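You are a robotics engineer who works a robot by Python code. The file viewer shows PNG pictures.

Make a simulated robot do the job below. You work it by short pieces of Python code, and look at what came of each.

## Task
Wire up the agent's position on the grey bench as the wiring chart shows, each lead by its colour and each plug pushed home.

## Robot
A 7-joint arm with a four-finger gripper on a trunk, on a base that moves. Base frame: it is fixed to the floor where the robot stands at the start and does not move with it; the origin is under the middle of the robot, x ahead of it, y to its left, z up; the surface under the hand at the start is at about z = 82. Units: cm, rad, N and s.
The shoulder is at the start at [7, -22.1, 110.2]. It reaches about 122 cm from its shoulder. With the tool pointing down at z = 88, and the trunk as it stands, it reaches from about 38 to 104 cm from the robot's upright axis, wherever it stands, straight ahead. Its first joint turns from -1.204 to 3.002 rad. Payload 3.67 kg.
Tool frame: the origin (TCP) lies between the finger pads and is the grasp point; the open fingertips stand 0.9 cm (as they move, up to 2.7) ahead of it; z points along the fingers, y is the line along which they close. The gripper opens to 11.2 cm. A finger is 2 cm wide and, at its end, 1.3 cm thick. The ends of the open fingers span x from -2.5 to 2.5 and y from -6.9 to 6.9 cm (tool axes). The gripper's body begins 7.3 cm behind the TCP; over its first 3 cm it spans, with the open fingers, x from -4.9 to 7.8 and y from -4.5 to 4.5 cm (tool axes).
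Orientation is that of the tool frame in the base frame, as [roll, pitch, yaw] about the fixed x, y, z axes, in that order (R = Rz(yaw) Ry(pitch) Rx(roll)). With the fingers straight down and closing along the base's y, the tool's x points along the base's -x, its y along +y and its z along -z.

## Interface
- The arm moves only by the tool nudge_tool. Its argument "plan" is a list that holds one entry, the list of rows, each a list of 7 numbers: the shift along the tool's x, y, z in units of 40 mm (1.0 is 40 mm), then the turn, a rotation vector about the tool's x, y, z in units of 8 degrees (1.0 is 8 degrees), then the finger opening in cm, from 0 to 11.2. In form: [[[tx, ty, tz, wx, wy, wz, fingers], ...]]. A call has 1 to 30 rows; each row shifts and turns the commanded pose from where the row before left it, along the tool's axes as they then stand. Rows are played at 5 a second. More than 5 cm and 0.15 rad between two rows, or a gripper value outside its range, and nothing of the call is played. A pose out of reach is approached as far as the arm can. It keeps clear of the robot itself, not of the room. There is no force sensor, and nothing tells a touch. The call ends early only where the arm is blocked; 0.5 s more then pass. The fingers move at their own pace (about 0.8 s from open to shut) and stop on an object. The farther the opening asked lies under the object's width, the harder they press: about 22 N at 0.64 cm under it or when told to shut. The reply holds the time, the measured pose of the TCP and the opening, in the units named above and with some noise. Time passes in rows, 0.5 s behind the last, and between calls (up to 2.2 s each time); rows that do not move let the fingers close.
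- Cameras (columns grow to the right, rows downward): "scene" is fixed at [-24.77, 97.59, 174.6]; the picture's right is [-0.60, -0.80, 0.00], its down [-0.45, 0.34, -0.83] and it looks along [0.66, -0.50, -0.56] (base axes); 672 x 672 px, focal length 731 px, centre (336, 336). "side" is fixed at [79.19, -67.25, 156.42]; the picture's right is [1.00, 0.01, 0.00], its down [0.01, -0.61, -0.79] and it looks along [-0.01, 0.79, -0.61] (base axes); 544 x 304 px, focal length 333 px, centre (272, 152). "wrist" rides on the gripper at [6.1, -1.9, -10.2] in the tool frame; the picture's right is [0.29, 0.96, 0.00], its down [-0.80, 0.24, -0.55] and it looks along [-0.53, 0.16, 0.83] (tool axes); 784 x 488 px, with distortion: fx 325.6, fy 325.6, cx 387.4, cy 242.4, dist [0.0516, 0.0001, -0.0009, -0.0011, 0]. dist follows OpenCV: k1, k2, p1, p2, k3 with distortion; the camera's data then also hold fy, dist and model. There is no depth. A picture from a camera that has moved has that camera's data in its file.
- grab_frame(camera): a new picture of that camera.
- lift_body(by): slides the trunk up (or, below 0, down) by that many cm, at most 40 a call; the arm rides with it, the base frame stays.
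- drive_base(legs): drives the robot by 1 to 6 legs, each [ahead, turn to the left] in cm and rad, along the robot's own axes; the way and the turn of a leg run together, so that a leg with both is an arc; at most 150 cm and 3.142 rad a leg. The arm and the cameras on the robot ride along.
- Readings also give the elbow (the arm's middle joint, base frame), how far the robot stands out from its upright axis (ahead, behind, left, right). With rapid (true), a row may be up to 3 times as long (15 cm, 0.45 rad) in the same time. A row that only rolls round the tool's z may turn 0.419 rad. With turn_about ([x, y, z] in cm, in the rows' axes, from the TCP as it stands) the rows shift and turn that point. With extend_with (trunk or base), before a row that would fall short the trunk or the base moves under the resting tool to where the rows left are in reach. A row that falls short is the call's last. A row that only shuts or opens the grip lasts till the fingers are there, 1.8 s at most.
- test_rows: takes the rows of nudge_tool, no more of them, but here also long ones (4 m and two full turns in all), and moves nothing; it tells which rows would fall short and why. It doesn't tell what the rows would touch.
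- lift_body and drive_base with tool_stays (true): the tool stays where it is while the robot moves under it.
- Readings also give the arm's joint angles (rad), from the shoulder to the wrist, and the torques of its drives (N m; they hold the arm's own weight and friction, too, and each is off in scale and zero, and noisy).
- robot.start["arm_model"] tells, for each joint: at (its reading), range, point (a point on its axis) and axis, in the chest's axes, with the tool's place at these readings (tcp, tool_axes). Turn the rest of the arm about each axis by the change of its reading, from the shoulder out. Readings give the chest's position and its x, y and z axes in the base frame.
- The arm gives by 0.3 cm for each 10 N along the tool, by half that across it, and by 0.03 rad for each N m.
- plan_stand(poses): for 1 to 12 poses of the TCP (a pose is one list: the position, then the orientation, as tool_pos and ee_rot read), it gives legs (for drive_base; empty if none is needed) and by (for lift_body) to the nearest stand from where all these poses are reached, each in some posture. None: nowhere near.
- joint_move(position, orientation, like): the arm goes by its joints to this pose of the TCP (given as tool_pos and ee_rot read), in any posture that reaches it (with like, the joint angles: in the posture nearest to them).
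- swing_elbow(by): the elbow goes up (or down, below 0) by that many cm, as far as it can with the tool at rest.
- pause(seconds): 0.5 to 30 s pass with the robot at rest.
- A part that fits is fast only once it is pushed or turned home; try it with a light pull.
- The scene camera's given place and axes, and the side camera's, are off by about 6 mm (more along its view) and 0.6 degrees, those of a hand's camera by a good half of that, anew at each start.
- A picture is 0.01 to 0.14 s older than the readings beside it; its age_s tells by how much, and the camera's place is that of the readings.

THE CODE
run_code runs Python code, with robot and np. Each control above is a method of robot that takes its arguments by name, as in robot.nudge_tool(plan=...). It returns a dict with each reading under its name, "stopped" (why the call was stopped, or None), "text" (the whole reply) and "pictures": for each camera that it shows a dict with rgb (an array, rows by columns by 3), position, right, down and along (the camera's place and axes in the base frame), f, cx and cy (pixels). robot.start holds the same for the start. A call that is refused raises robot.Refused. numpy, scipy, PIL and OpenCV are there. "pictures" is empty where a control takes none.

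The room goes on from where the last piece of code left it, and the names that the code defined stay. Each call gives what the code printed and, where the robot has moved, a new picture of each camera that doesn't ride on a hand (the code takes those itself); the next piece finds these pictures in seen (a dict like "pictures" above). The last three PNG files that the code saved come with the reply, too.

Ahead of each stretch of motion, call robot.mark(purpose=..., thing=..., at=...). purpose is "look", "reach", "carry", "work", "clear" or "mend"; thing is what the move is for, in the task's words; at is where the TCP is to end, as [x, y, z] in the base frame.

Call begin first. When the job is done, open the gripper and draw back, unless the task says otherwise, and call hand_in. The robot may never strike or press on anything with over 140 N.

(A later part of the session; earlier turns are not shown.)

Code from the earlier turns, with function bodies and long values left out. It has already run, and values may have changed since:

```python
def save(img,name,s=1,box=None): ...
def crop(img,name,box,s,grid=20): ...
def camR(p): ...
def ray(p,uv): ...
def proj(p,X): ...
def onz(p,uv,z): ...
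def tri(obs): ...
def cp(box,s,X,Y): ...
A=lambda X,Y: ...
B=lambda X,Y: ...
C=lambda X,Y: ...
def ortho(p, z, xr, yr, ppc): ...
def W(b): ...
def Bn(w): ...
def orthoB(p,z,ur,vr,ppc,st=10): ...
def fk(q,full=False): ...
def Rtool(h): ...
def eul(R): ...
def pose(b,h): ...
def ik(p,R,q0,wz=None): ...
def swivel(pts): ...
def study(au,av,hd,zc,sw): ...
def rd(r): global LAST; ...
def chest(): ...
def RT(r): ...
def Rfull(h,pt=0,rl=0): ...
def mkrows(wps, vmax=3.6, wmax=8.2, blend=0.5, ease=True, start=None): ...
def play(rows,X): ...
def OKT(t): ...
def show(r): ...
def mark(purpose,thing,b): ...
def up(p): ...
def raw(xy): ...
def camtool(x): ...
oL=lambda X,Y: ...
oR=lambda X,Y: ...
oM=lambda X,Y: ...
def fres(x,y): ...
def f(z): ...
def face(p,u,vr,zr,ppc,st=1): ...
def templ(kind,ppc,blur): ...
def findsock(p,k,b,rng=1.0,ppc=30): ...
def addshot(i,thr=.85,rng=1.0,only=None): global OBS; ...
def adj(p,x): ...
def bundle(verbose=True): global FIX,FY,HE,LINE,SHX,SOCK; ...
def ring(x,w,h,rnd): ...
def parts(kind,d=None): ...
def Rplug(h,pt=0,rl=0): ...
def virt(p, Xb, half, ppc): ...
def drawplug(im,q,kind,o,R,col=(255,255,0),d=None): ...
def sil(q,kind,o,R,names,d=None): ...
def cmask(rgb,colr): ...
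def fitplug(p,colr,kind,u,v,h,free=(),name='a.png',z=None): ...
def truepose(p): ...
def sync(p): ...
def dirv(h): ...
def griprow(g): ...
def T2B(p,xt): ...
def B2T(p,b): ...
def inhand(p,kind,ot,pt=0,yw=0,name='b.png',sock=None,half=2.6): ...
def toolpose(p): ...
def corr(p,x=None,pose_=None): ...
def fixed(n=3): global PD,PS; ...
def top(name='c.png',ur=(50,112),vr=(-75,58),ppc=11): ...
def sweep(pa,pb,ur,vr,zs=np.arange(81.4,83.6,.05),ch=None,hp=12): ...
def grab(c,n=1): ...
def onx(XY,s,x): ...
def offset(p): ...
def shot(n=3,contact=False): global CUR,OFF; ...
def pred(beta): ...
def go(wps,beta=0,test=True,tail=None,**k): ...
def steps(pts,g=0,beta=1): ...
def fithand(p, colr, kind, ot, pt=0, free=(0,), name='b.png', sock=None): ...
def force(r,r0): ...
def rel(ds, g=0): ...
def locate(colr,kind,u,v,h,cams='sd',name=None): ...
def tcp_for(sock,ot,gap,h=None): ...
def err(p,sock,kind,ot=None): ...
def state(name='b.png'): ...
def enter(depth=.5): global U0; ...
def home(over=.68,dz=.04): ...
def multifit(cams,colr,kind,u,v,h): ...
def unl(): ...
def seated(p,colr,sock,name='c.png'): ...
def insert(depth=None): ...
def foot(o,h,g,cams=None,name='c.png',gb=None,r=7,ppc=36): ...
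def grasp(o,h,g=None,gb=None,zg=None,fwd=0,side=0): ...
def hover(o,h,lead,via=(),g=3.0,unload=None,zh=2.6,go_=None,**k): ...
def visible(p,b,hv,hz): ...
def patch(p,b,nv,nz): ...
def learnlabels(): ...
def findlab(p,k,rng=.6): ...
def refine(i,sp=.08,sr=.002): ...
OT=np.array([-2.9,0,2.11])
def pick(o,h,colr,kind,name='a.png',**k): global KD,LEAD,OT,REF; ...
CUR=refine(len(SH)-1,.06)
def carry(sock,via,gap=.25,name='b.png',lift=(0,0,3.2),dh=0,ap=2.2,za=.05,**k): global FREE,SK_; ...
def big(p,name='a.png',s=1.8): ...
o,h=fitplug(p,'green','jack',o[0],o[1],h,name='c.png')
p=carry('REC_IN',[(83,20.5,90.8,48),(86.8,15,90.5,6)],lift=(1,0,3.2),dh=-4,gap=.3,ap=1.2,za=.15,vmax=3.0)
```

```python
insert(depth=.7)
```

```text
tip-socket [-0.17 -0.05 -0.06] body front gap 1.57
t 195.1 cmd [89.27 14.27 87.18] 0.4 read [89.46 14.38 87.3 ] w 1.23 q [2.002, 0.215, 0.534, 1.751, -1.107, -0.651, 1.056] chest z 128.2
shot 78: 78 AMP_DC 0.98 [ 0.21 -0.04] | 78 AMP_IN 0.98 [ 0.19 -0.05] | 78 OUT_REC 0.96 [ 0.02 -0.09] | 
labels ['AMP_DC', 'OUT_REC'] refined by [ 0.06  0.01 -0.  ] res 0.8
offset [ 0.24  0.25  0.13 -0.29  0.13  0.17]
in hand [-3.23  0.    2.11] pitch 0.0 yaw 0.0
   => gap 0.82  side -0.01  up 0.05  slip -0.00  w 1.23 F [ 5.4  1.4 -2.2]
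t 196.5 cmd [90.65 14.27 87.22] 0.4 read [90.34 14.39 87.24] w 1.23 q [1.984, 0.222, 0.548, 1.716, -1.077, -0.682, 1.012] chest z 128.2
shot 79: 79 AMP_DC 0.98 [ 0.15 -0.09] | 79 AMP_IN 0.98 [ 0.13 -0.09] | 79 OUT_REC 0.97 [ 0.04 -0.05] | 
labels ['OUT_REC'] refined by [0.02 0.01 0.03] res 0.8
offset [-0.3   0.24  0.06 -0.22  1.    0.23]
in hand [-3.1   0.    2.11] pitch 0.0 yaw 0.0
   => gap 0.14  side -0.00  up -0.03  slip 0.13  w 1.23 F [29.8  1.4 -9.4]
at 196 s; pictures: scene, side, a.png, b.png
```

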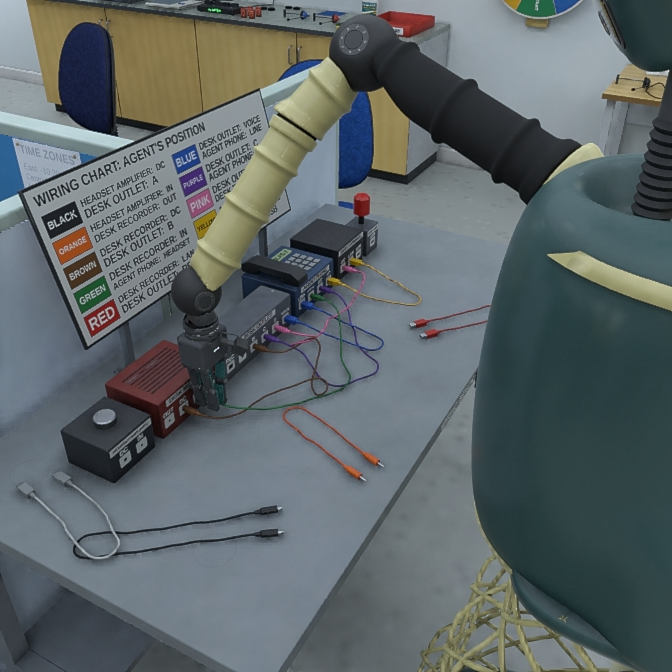

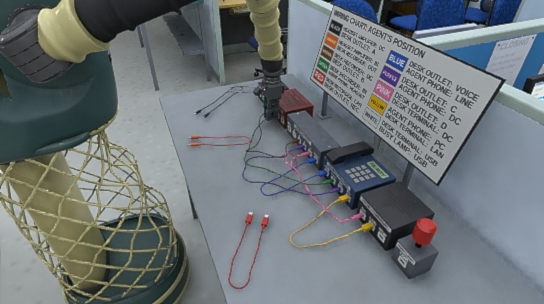

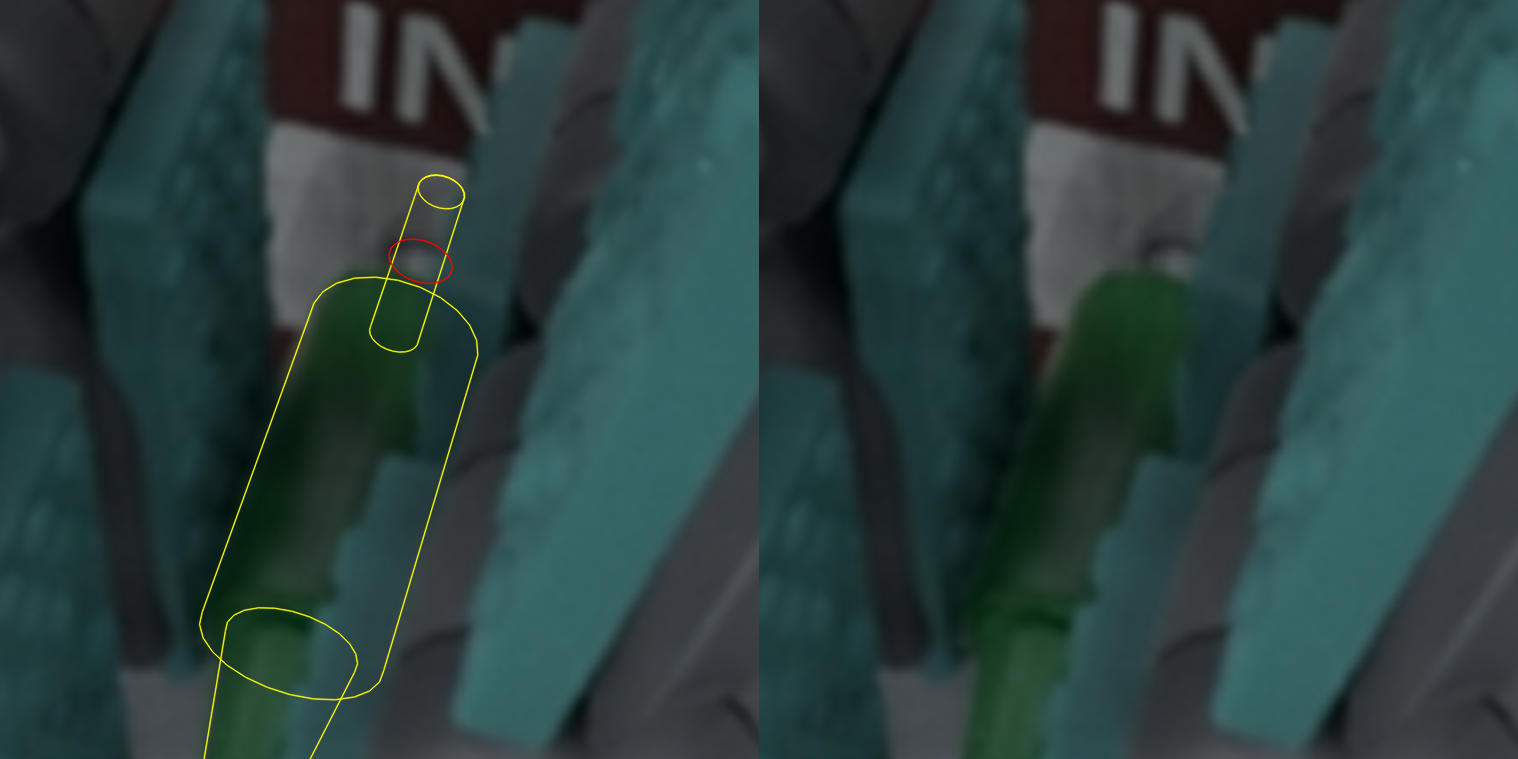

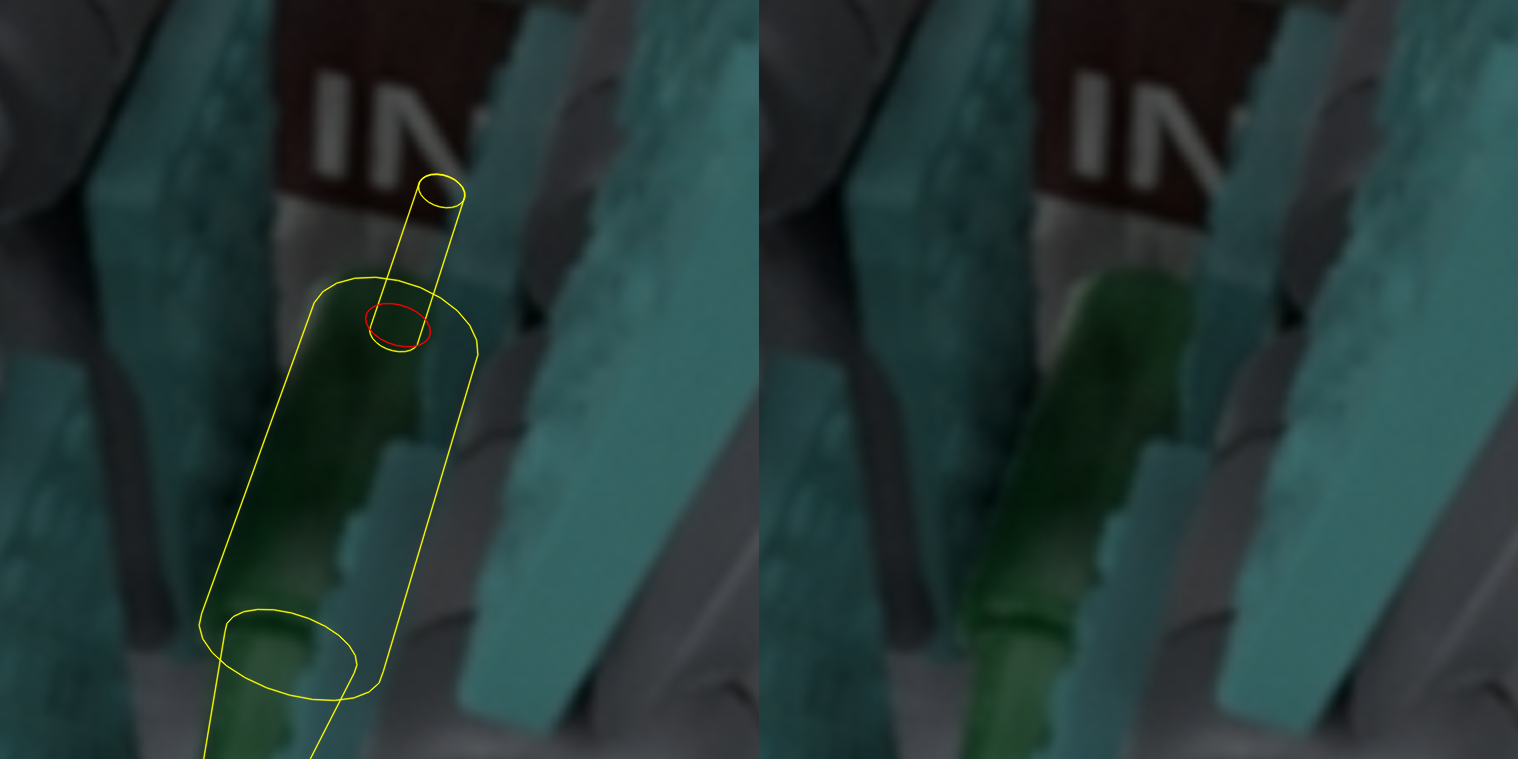

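```python
o,h=locate('orange','jack',57.4,16,165,cams='s')
oR_,hR_=locate('orange','jack',56.3,11.3,165,cams='s')
p=hover(o,h,'orange plug',via=[(84,14.5,92.5,22,2.5)],unload=unl(),g=2.7,wmax=8.4)
o,h=fitplug(p,'orange','jack',o[0],o[1],h,name='a.png')
foot(o,h,2.7,cams=[CUR],r=7,ppc=50);big(p,'b.png')
```

```text
orange front [57.29 16.23 82.63] h 165.4 fill 0.95 {}
orange front [56.1  11.62 82.63] h 165.0 fill 0.95 {}
t 197.2 cmd [90.14 14.27 87.22] 0.4 read [90.49 14.55 87.25] w 2.32 q [1.986, 0.225, 0.55, 1.724, -1.103, -0.667, 1.037] chest z 128.08
t 202.1 cmd [59.95 15.18 87.16] 165.5 read [60.42 15.54 87.31] w 2.64 q [2.061, 0.194, 0.55, 2.386, -1.92, -0.609, -0.782] chest z 128.05
shot 80: 
no landmarks offset [ 0.51  0.4   0.19 -0.11 -0.09  0.08]
orange front [57.41 16.13 82.63] h 164.4 fill 1.0 {}
at 202 s; pictures: scene, side, a.png, c.png, b.png
```

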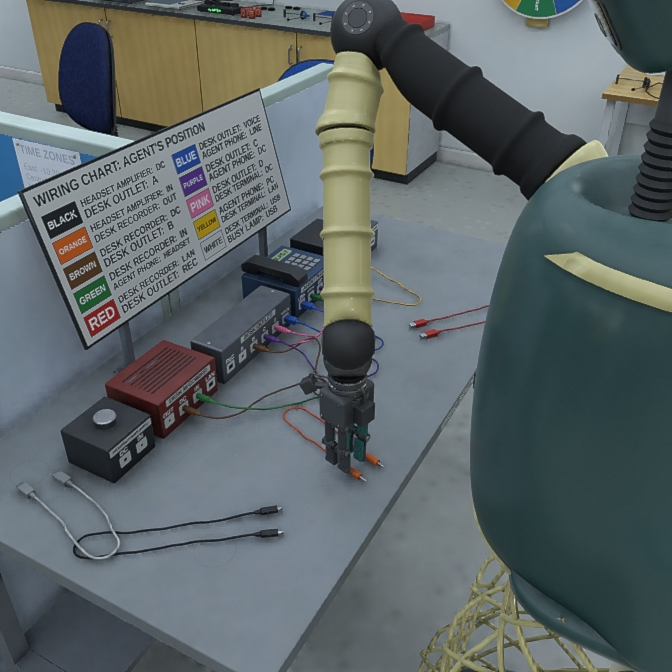

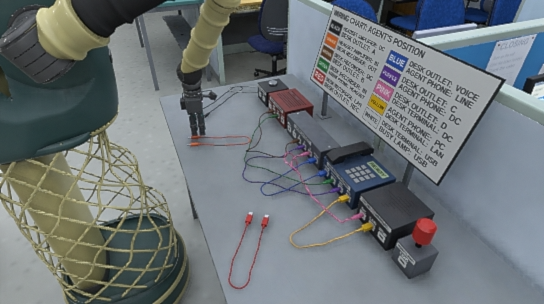

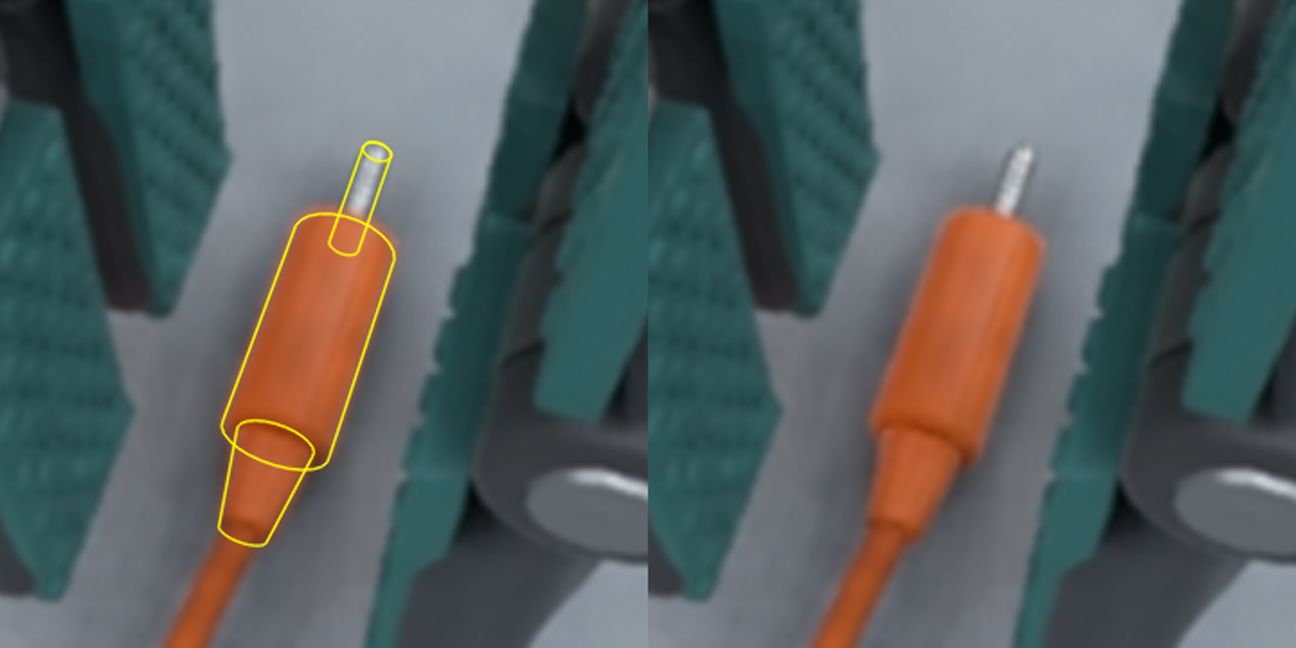

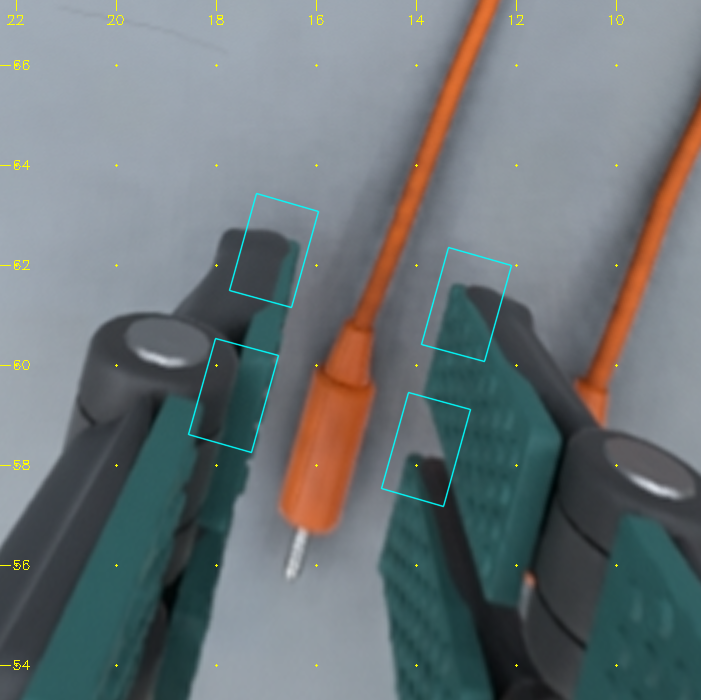

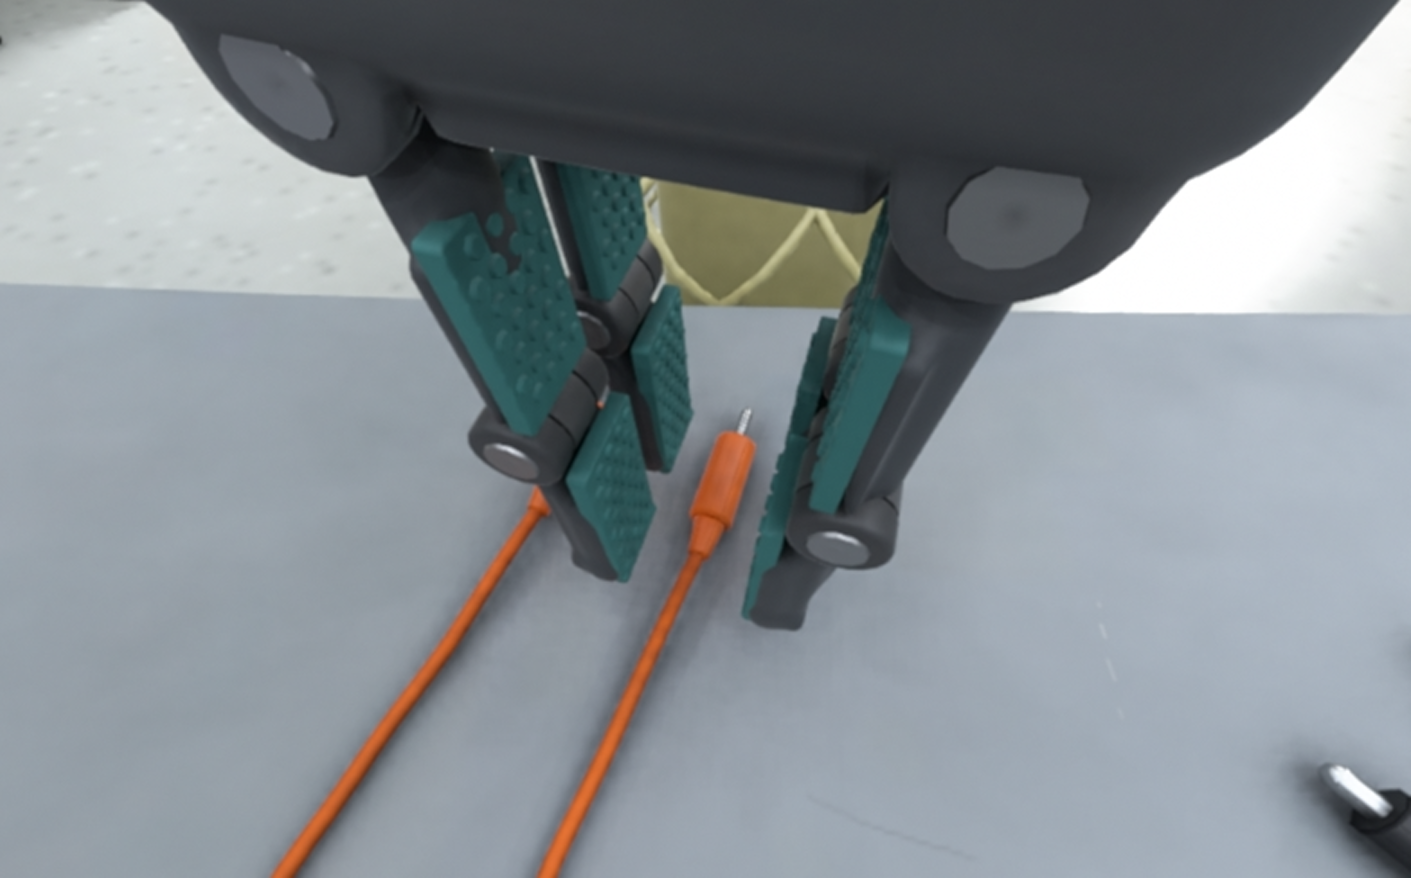

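```python
p=pick(o,h,'orange','jack')
print(OT,LAST['gripper_width'])
assert -3.45<OT[0]<-2.8
p=carry('REC_OUT',[(66,22,89.3,122),(75,26,89.3,72),(83,24.5,88.8,18)],lift=(.8,.8,2.8),dh=-6,gap=.3,ap=1.8,za=.1,vmax=3.2,wmax=8.4)
top(ur=(48,100),vr=(-20,56),ppc=15)
```

```text
t 203.5 cmd [59.89 14.96 84.52] 164.5 read [60.33 15.32 84.67] w 1.26 q [1.995, 0.201, 0.539, 2.361, -1.993, -0.63, -0.735] chest z 128.25
shot 81: 
no landmarks offset [ 0.55  0.34  0.24  0.05 -0.09  0.08]
in hand [-3.08  0.    2.13] pitch 0.0 yaw 0.0
[-3.1297345   0.          2.12900395] 1.26
t 208.7 cmd [88.43 22.63 87.13] 0.4 read [88.82 23.07 87.31] w 1.29 q [1.937, 0.157, 0.67, 1.705, -1.18, -0.744, 1.194] chest z 128.09
shot 82: 82 AMP_DC 0.99 [-0.13  0.17] | 82 REC_LAN 0.99 [0.12 0.16] | 
labels ['REC_IN'] refined by [-0.05 -0.01 -0.01] res 0.4
offset [ 0.42  0.43  0.23 -0.48 -0.06  0.17]
in hand [-3.16  0.    2.13] pitch 0.0 yaw 0.0
moved in hand -0.03
tip-socket [-0.15  0.08  0.09] body front gap 1.55
at 209 s; pictures: scene, side, a.png, b.png, c.png
```

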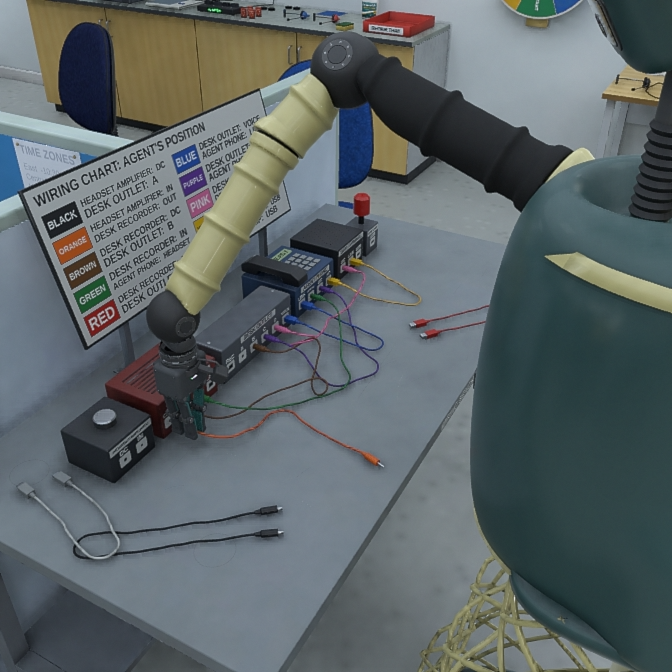

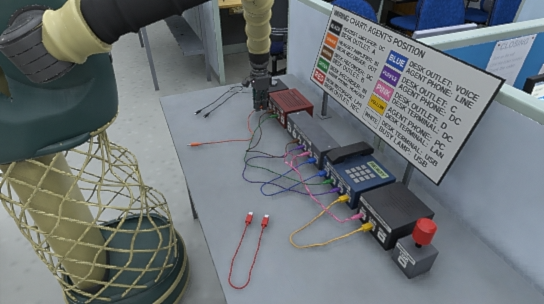

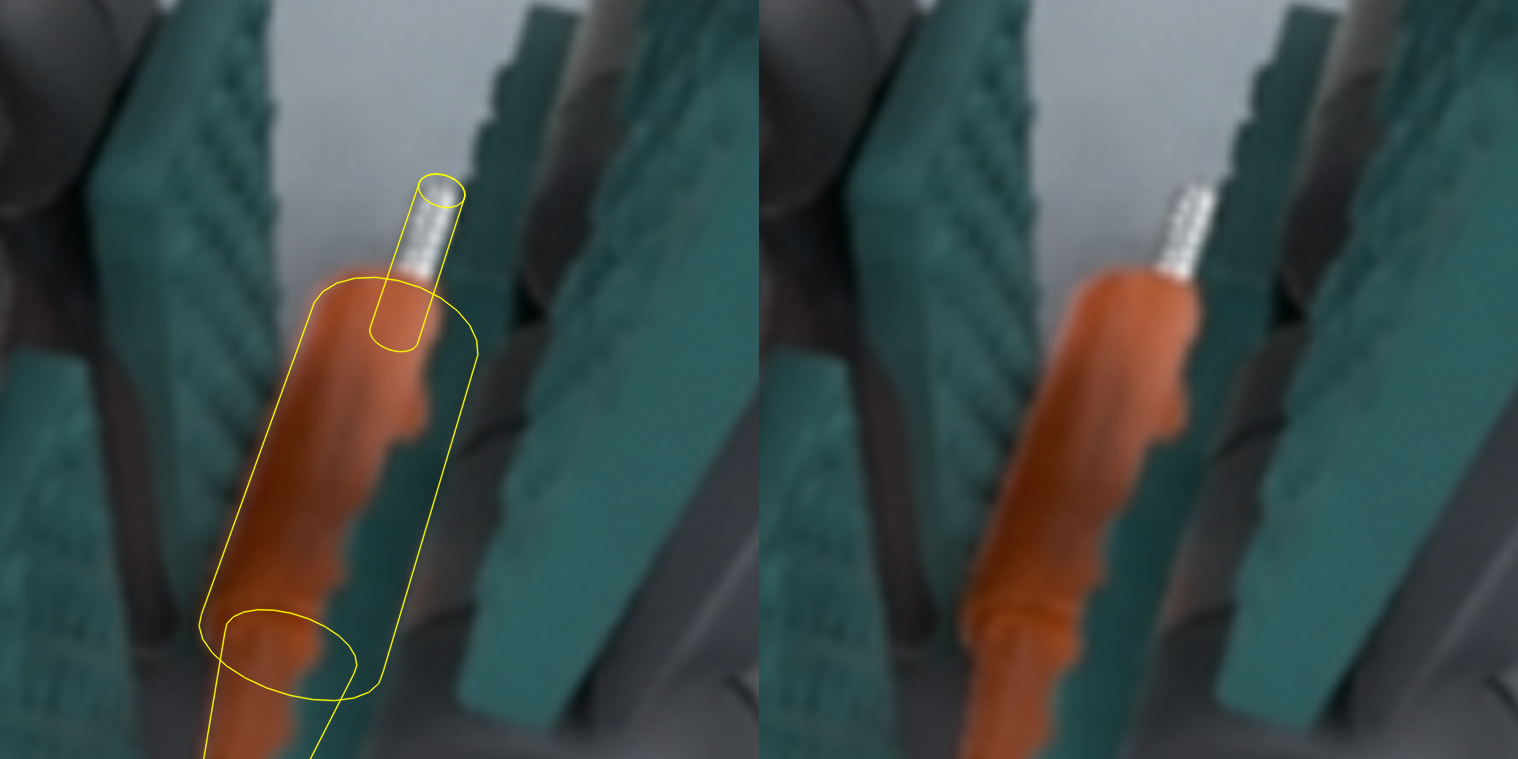

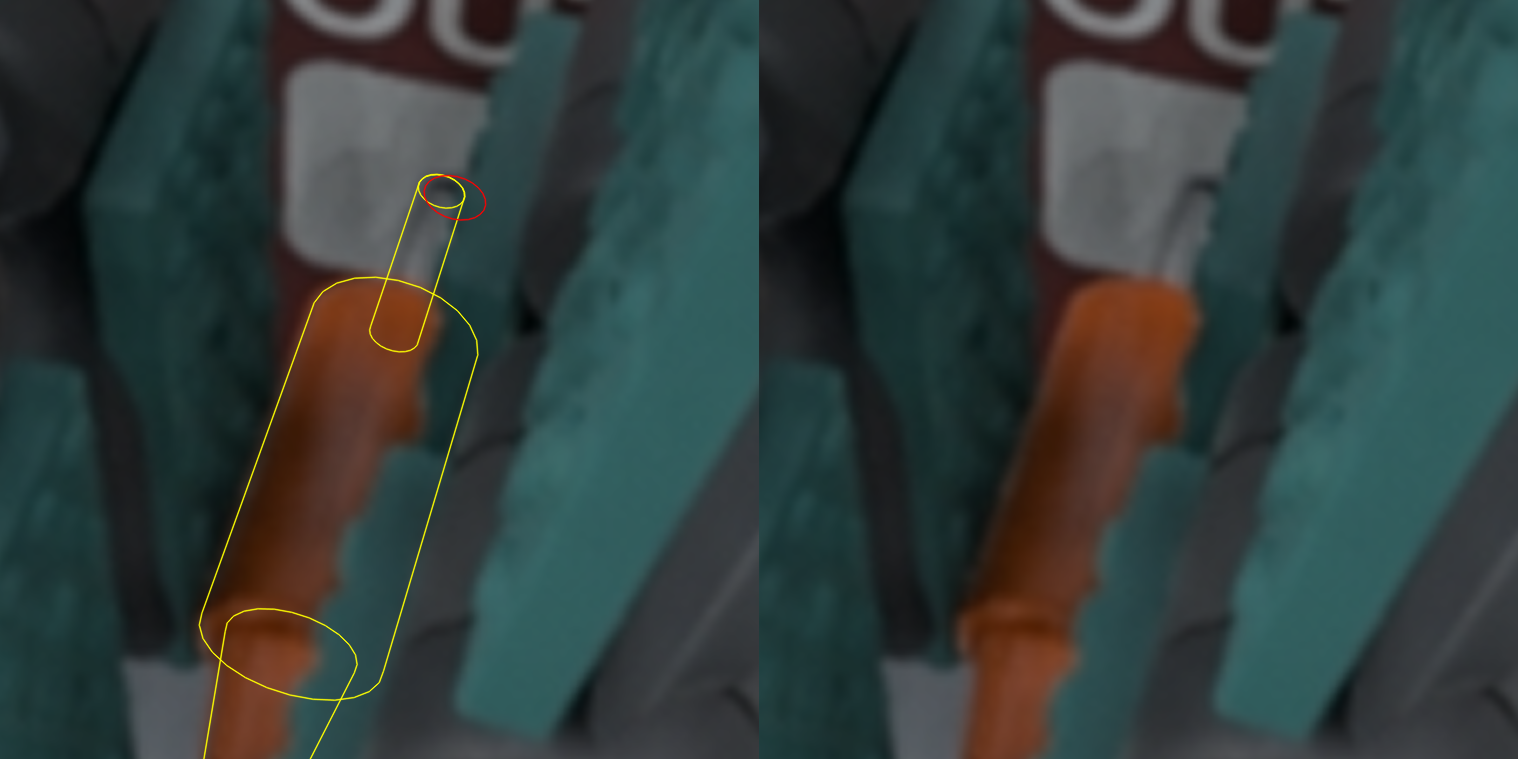

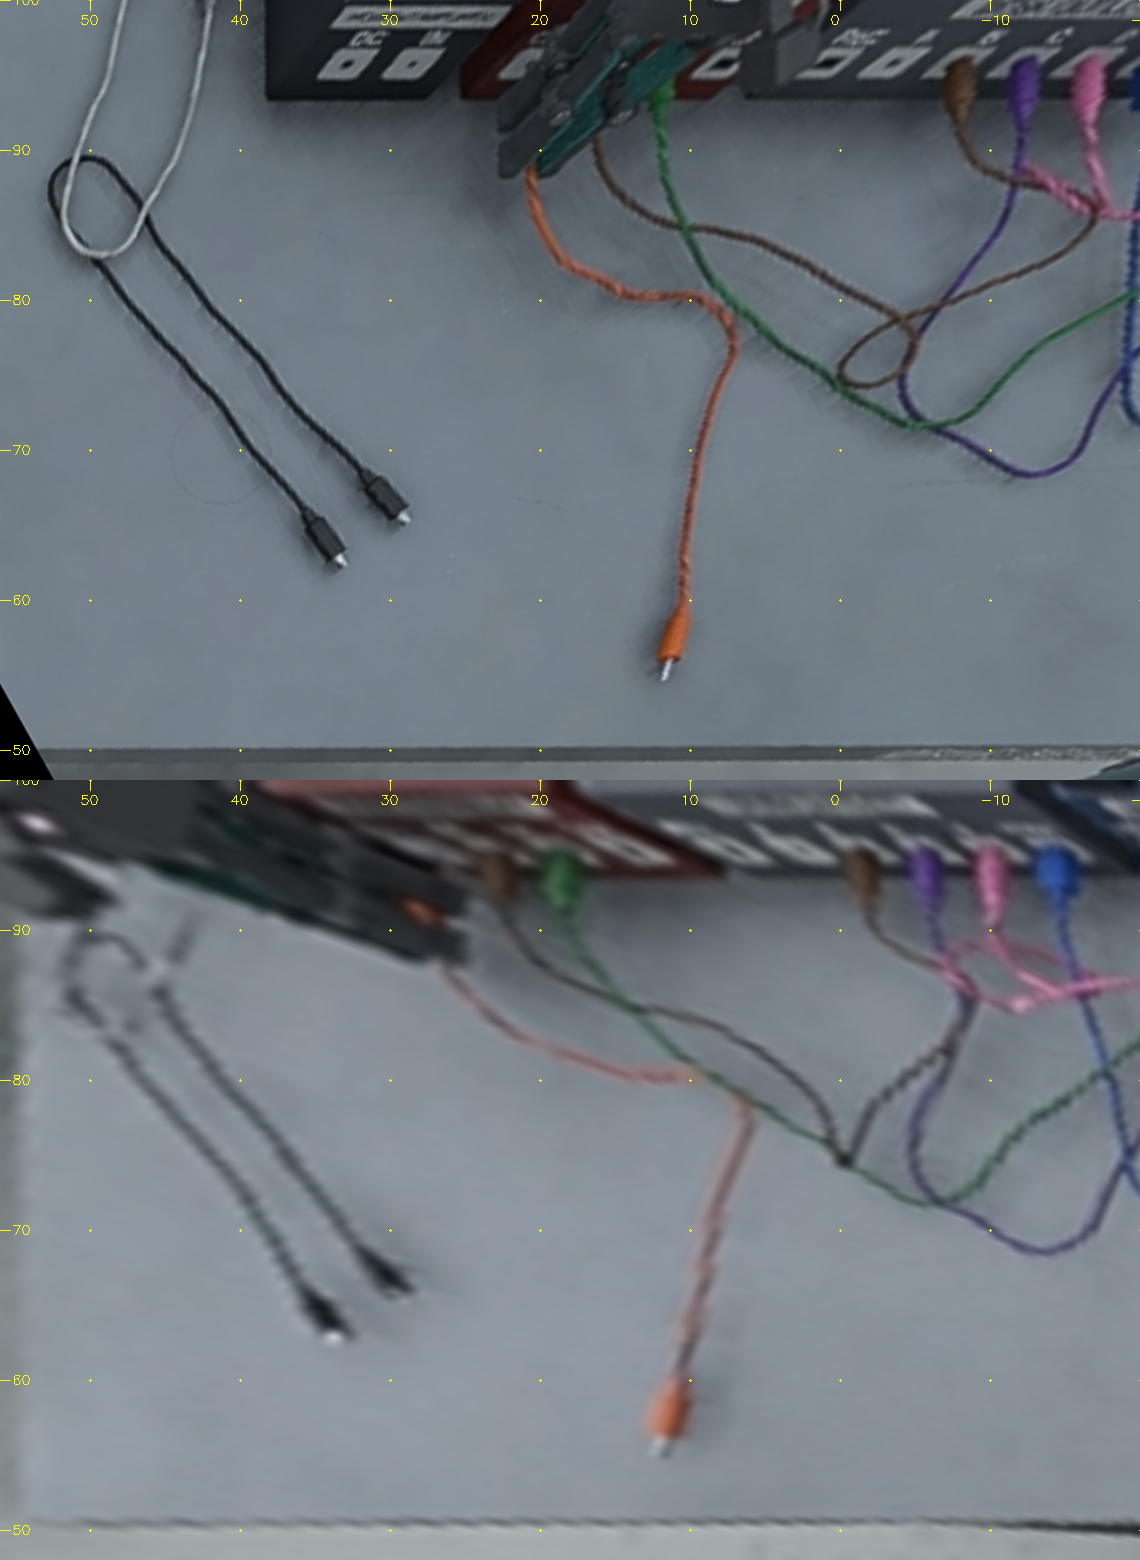

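```python
insert(depth=.7)
```

```text
tip-socket [-0.15  0.08  0.09] body front gap 1.55
t 209.8 cmd [89.28 22.55 87.04] 0.4 read [89.6  22.91 87.18] w 1.25 q [1.93, 0.161, 0.67, 1.689, -1.175, -0.745, 1.173] chest z 128.1
shot 83: 83 AMP_DC 0.99 [-0.03  0.08] | 83 REC_LAN 0.98 [0.04 0.07] | 
labels ['AMP_DC', 'REC_IN'] refined by [-0.02 -0.    0.  ] res 0.5
offset [ 0.31  0.36  0.2  -0.2  -0.12 -0.  ]
in hand [-3.15  0.    2.13] pitch 0.0 yaw 0.0
   => gap 0.79  side -0.04  up -0.02  slip -0.02  w 1.25 F [ 2.5 -0.9 -4.4]
t 211.0 cmd [90.66 22.55 87.08] 0.4 read [90.27 22.8  87.24] w 1.25 q [1.909, 0.168, 0.691, 1.653, -1.155, -0.782, 1.136] chest z 128.21
shot 84: 84 AMP_DC 0.99 [-0.18  0.18] | 84 REC_LAN 0.97 [0.21 0.17] | 
labels ['AMP_DC', 'REC_IN'] refined by [-0.07  0.04  0.04] res 1.3
offset [-0.34  0.37  0.23 -0.19  0.89  0.15]
in hand [-3.11  0.    2.13] pitch 0.0 yaw 0.0
   => gap 0.14  side -0.04  up -0.01  slip 0.02  w 1.25 F [ 28.2   3.8 -10.8]
at 211 s; pictures: scene, side, a.png, b.png
```

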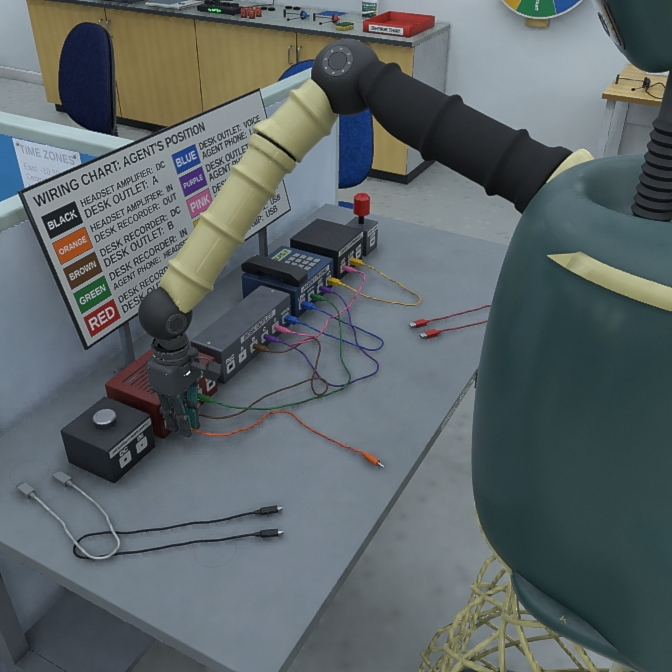

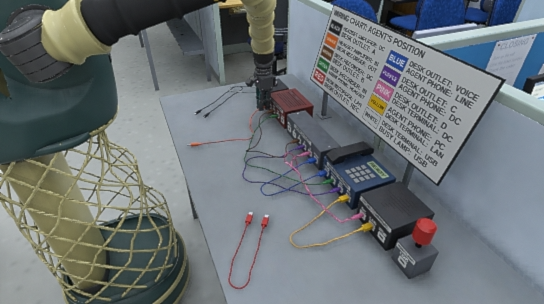

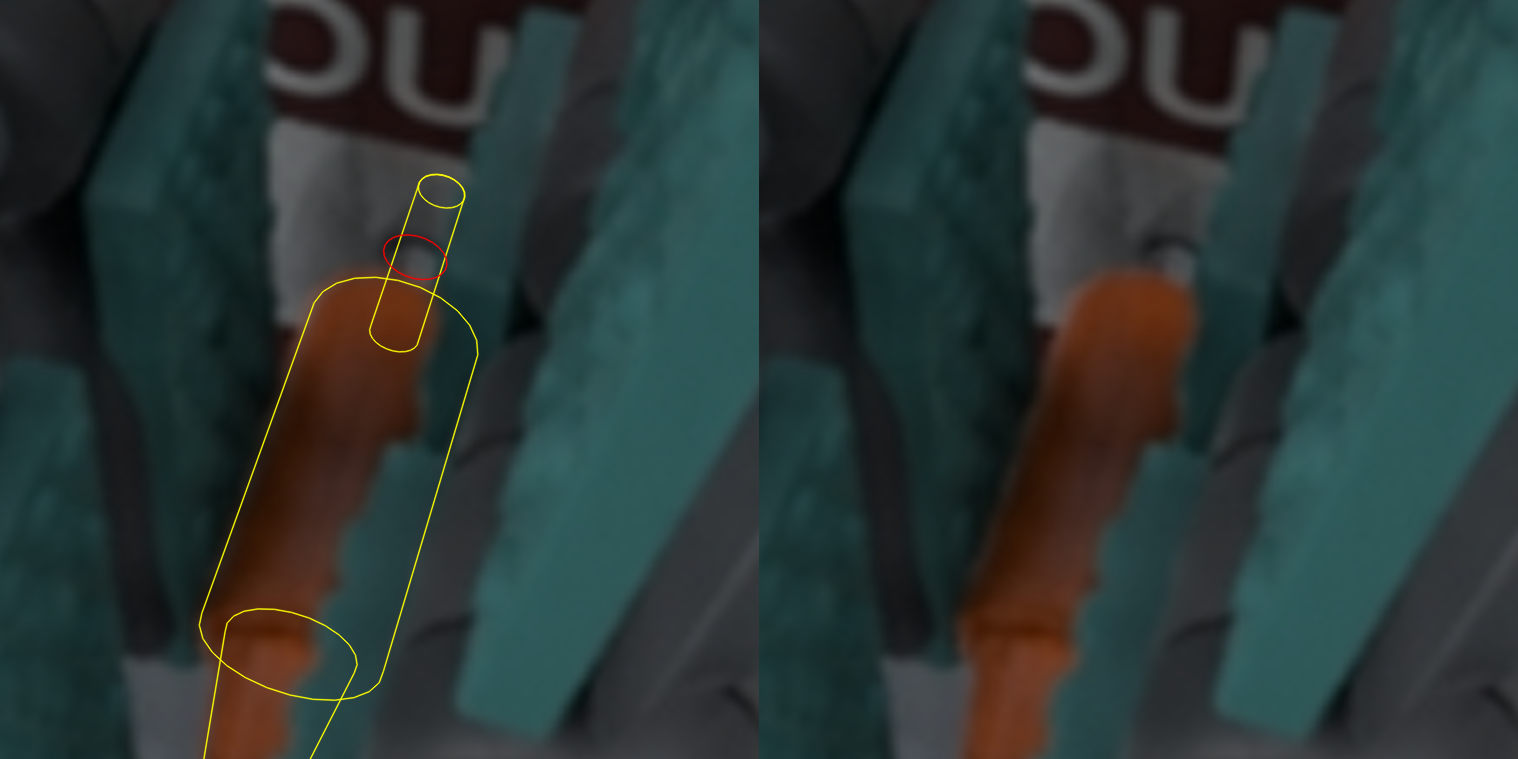

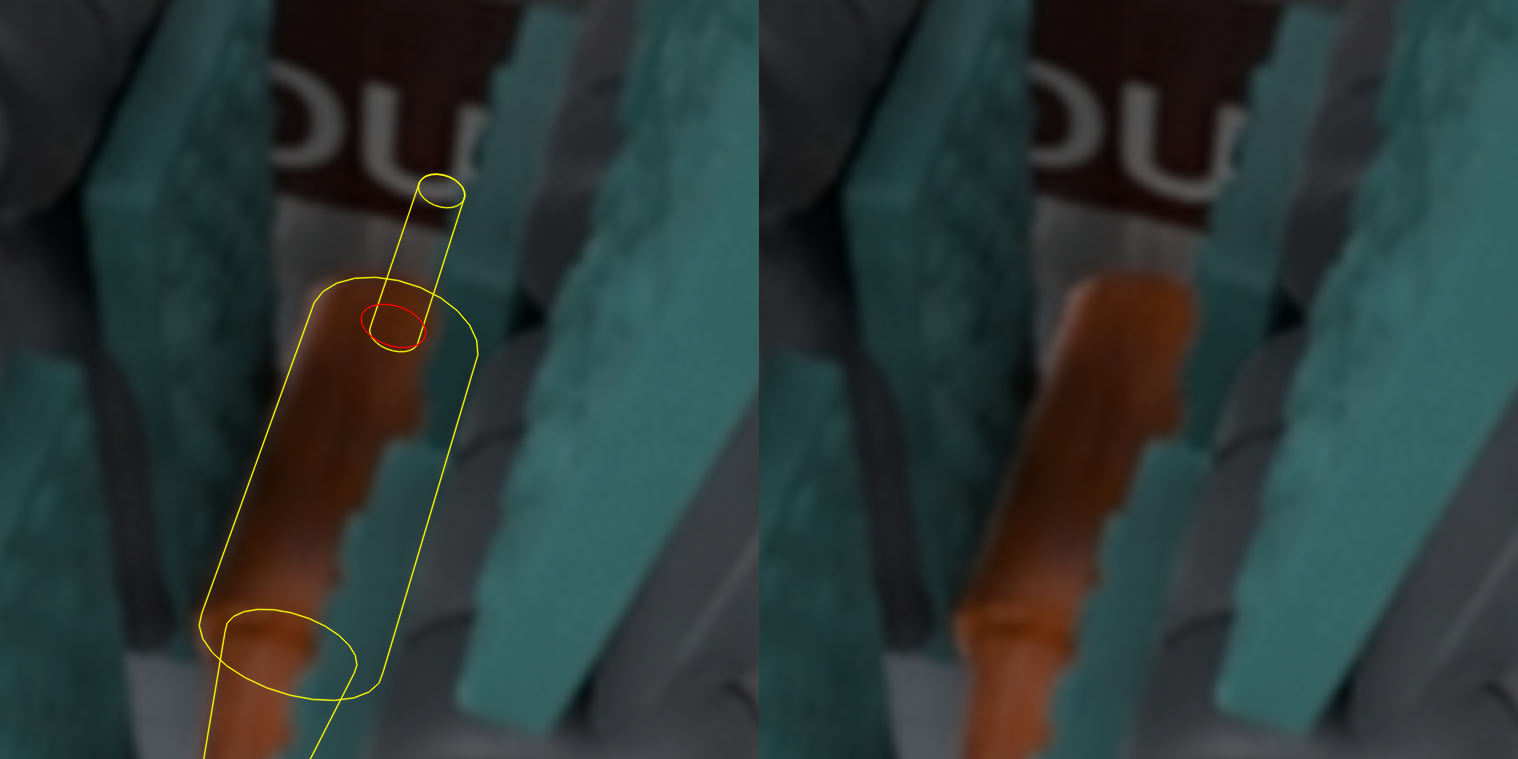

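```python
o,h=locate('orange','jack',56.1,11.6,165,cams='s')
p=hover(o,h,'second orange plug',via=[(84,21.5,92,22,2.5)],unload=unl(),g=2.8,wmax=8.4)
o,h=fitplug(p,'orange','jack',o[0],o[1],h,name='a.png')
p=pick(o,h,'orange','jack')
print(OT,LAST['gripper_width'])
assert -3.45<OT[0]<-2.8
p=carry('AMP_IN',[(64,19,89.3,124),(73,26.5,89.3,72),(83,30.3,88.8,18)],lift=(.6,1,2.8),dh=-6,gap=.3,ap=1.8,za=.1,vmax=3.2,wmax=8.4)
top(ur=(48,110),vr=(-45,56),ppc=13)
```

```text
orange front [56.07 11.63 82.63] h 165.5 fill 0.95 {}
t 211.8 cmd [90.06 22.55 87.08] 0.4 read [90.37 22.74 87.27] w 2.3 q [1.916, 0.166, 0.682, 1.662, -1.166, -0.764, 1.148] chest z 128.1
t 216.8 cmd [58.69 10.52 87.14] 165.7 read [58.98 10.81 87.17] w 2.63 q [2.039, 0.332, 0.511, 2.443, -2.014, -0.674, -0.819] chest z 128.3
shot 85: 
no landmarks offset [ 0.43  0.21  0.08 -0.14 -0.04  0.08]
orange front [56.27 11.5  82.63] h 164.9 fill 0.99 {}
t 218.1 cmd [58.78 10.45 84.58] 165.1 read [59.21 10.76 84.54] w 1.23 q [1.981, 0.328, 0.504, 2.412, -2.07, -0.684, -0.782] chest z 128.29
shot 86: 
no landmarks offset [ 0.48  0.35  0.12 -0.13 -0.01  0.05]
in hand [-3.06  0.    2.1 ] pitch 0.0 yaw 0.0
[-3.11445984  0.          2.1039201 ] 1.23
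t 222.9 cmd [88.39 30.18 87.1 ] 0.5 read [88.94 30.51 87.13] w 1.23 q [1.831, 0.122, 0.833, 1.621, -1.279, -0.878, 1.278] chest z 128.25
shot 87: 
no landmarks offset [ 0.55  0.4   0.02  0.06 -0.13  0.01]
in hand [-3.17  0.    2.1 ] pitch 0.0 yaw 0.0
moved in hand -0.06
tip-socket [-0.06  0.08 -0.12] body front gap 1.46
at 223 s; pictures: scene, side, a.png, b.png, c.png
```

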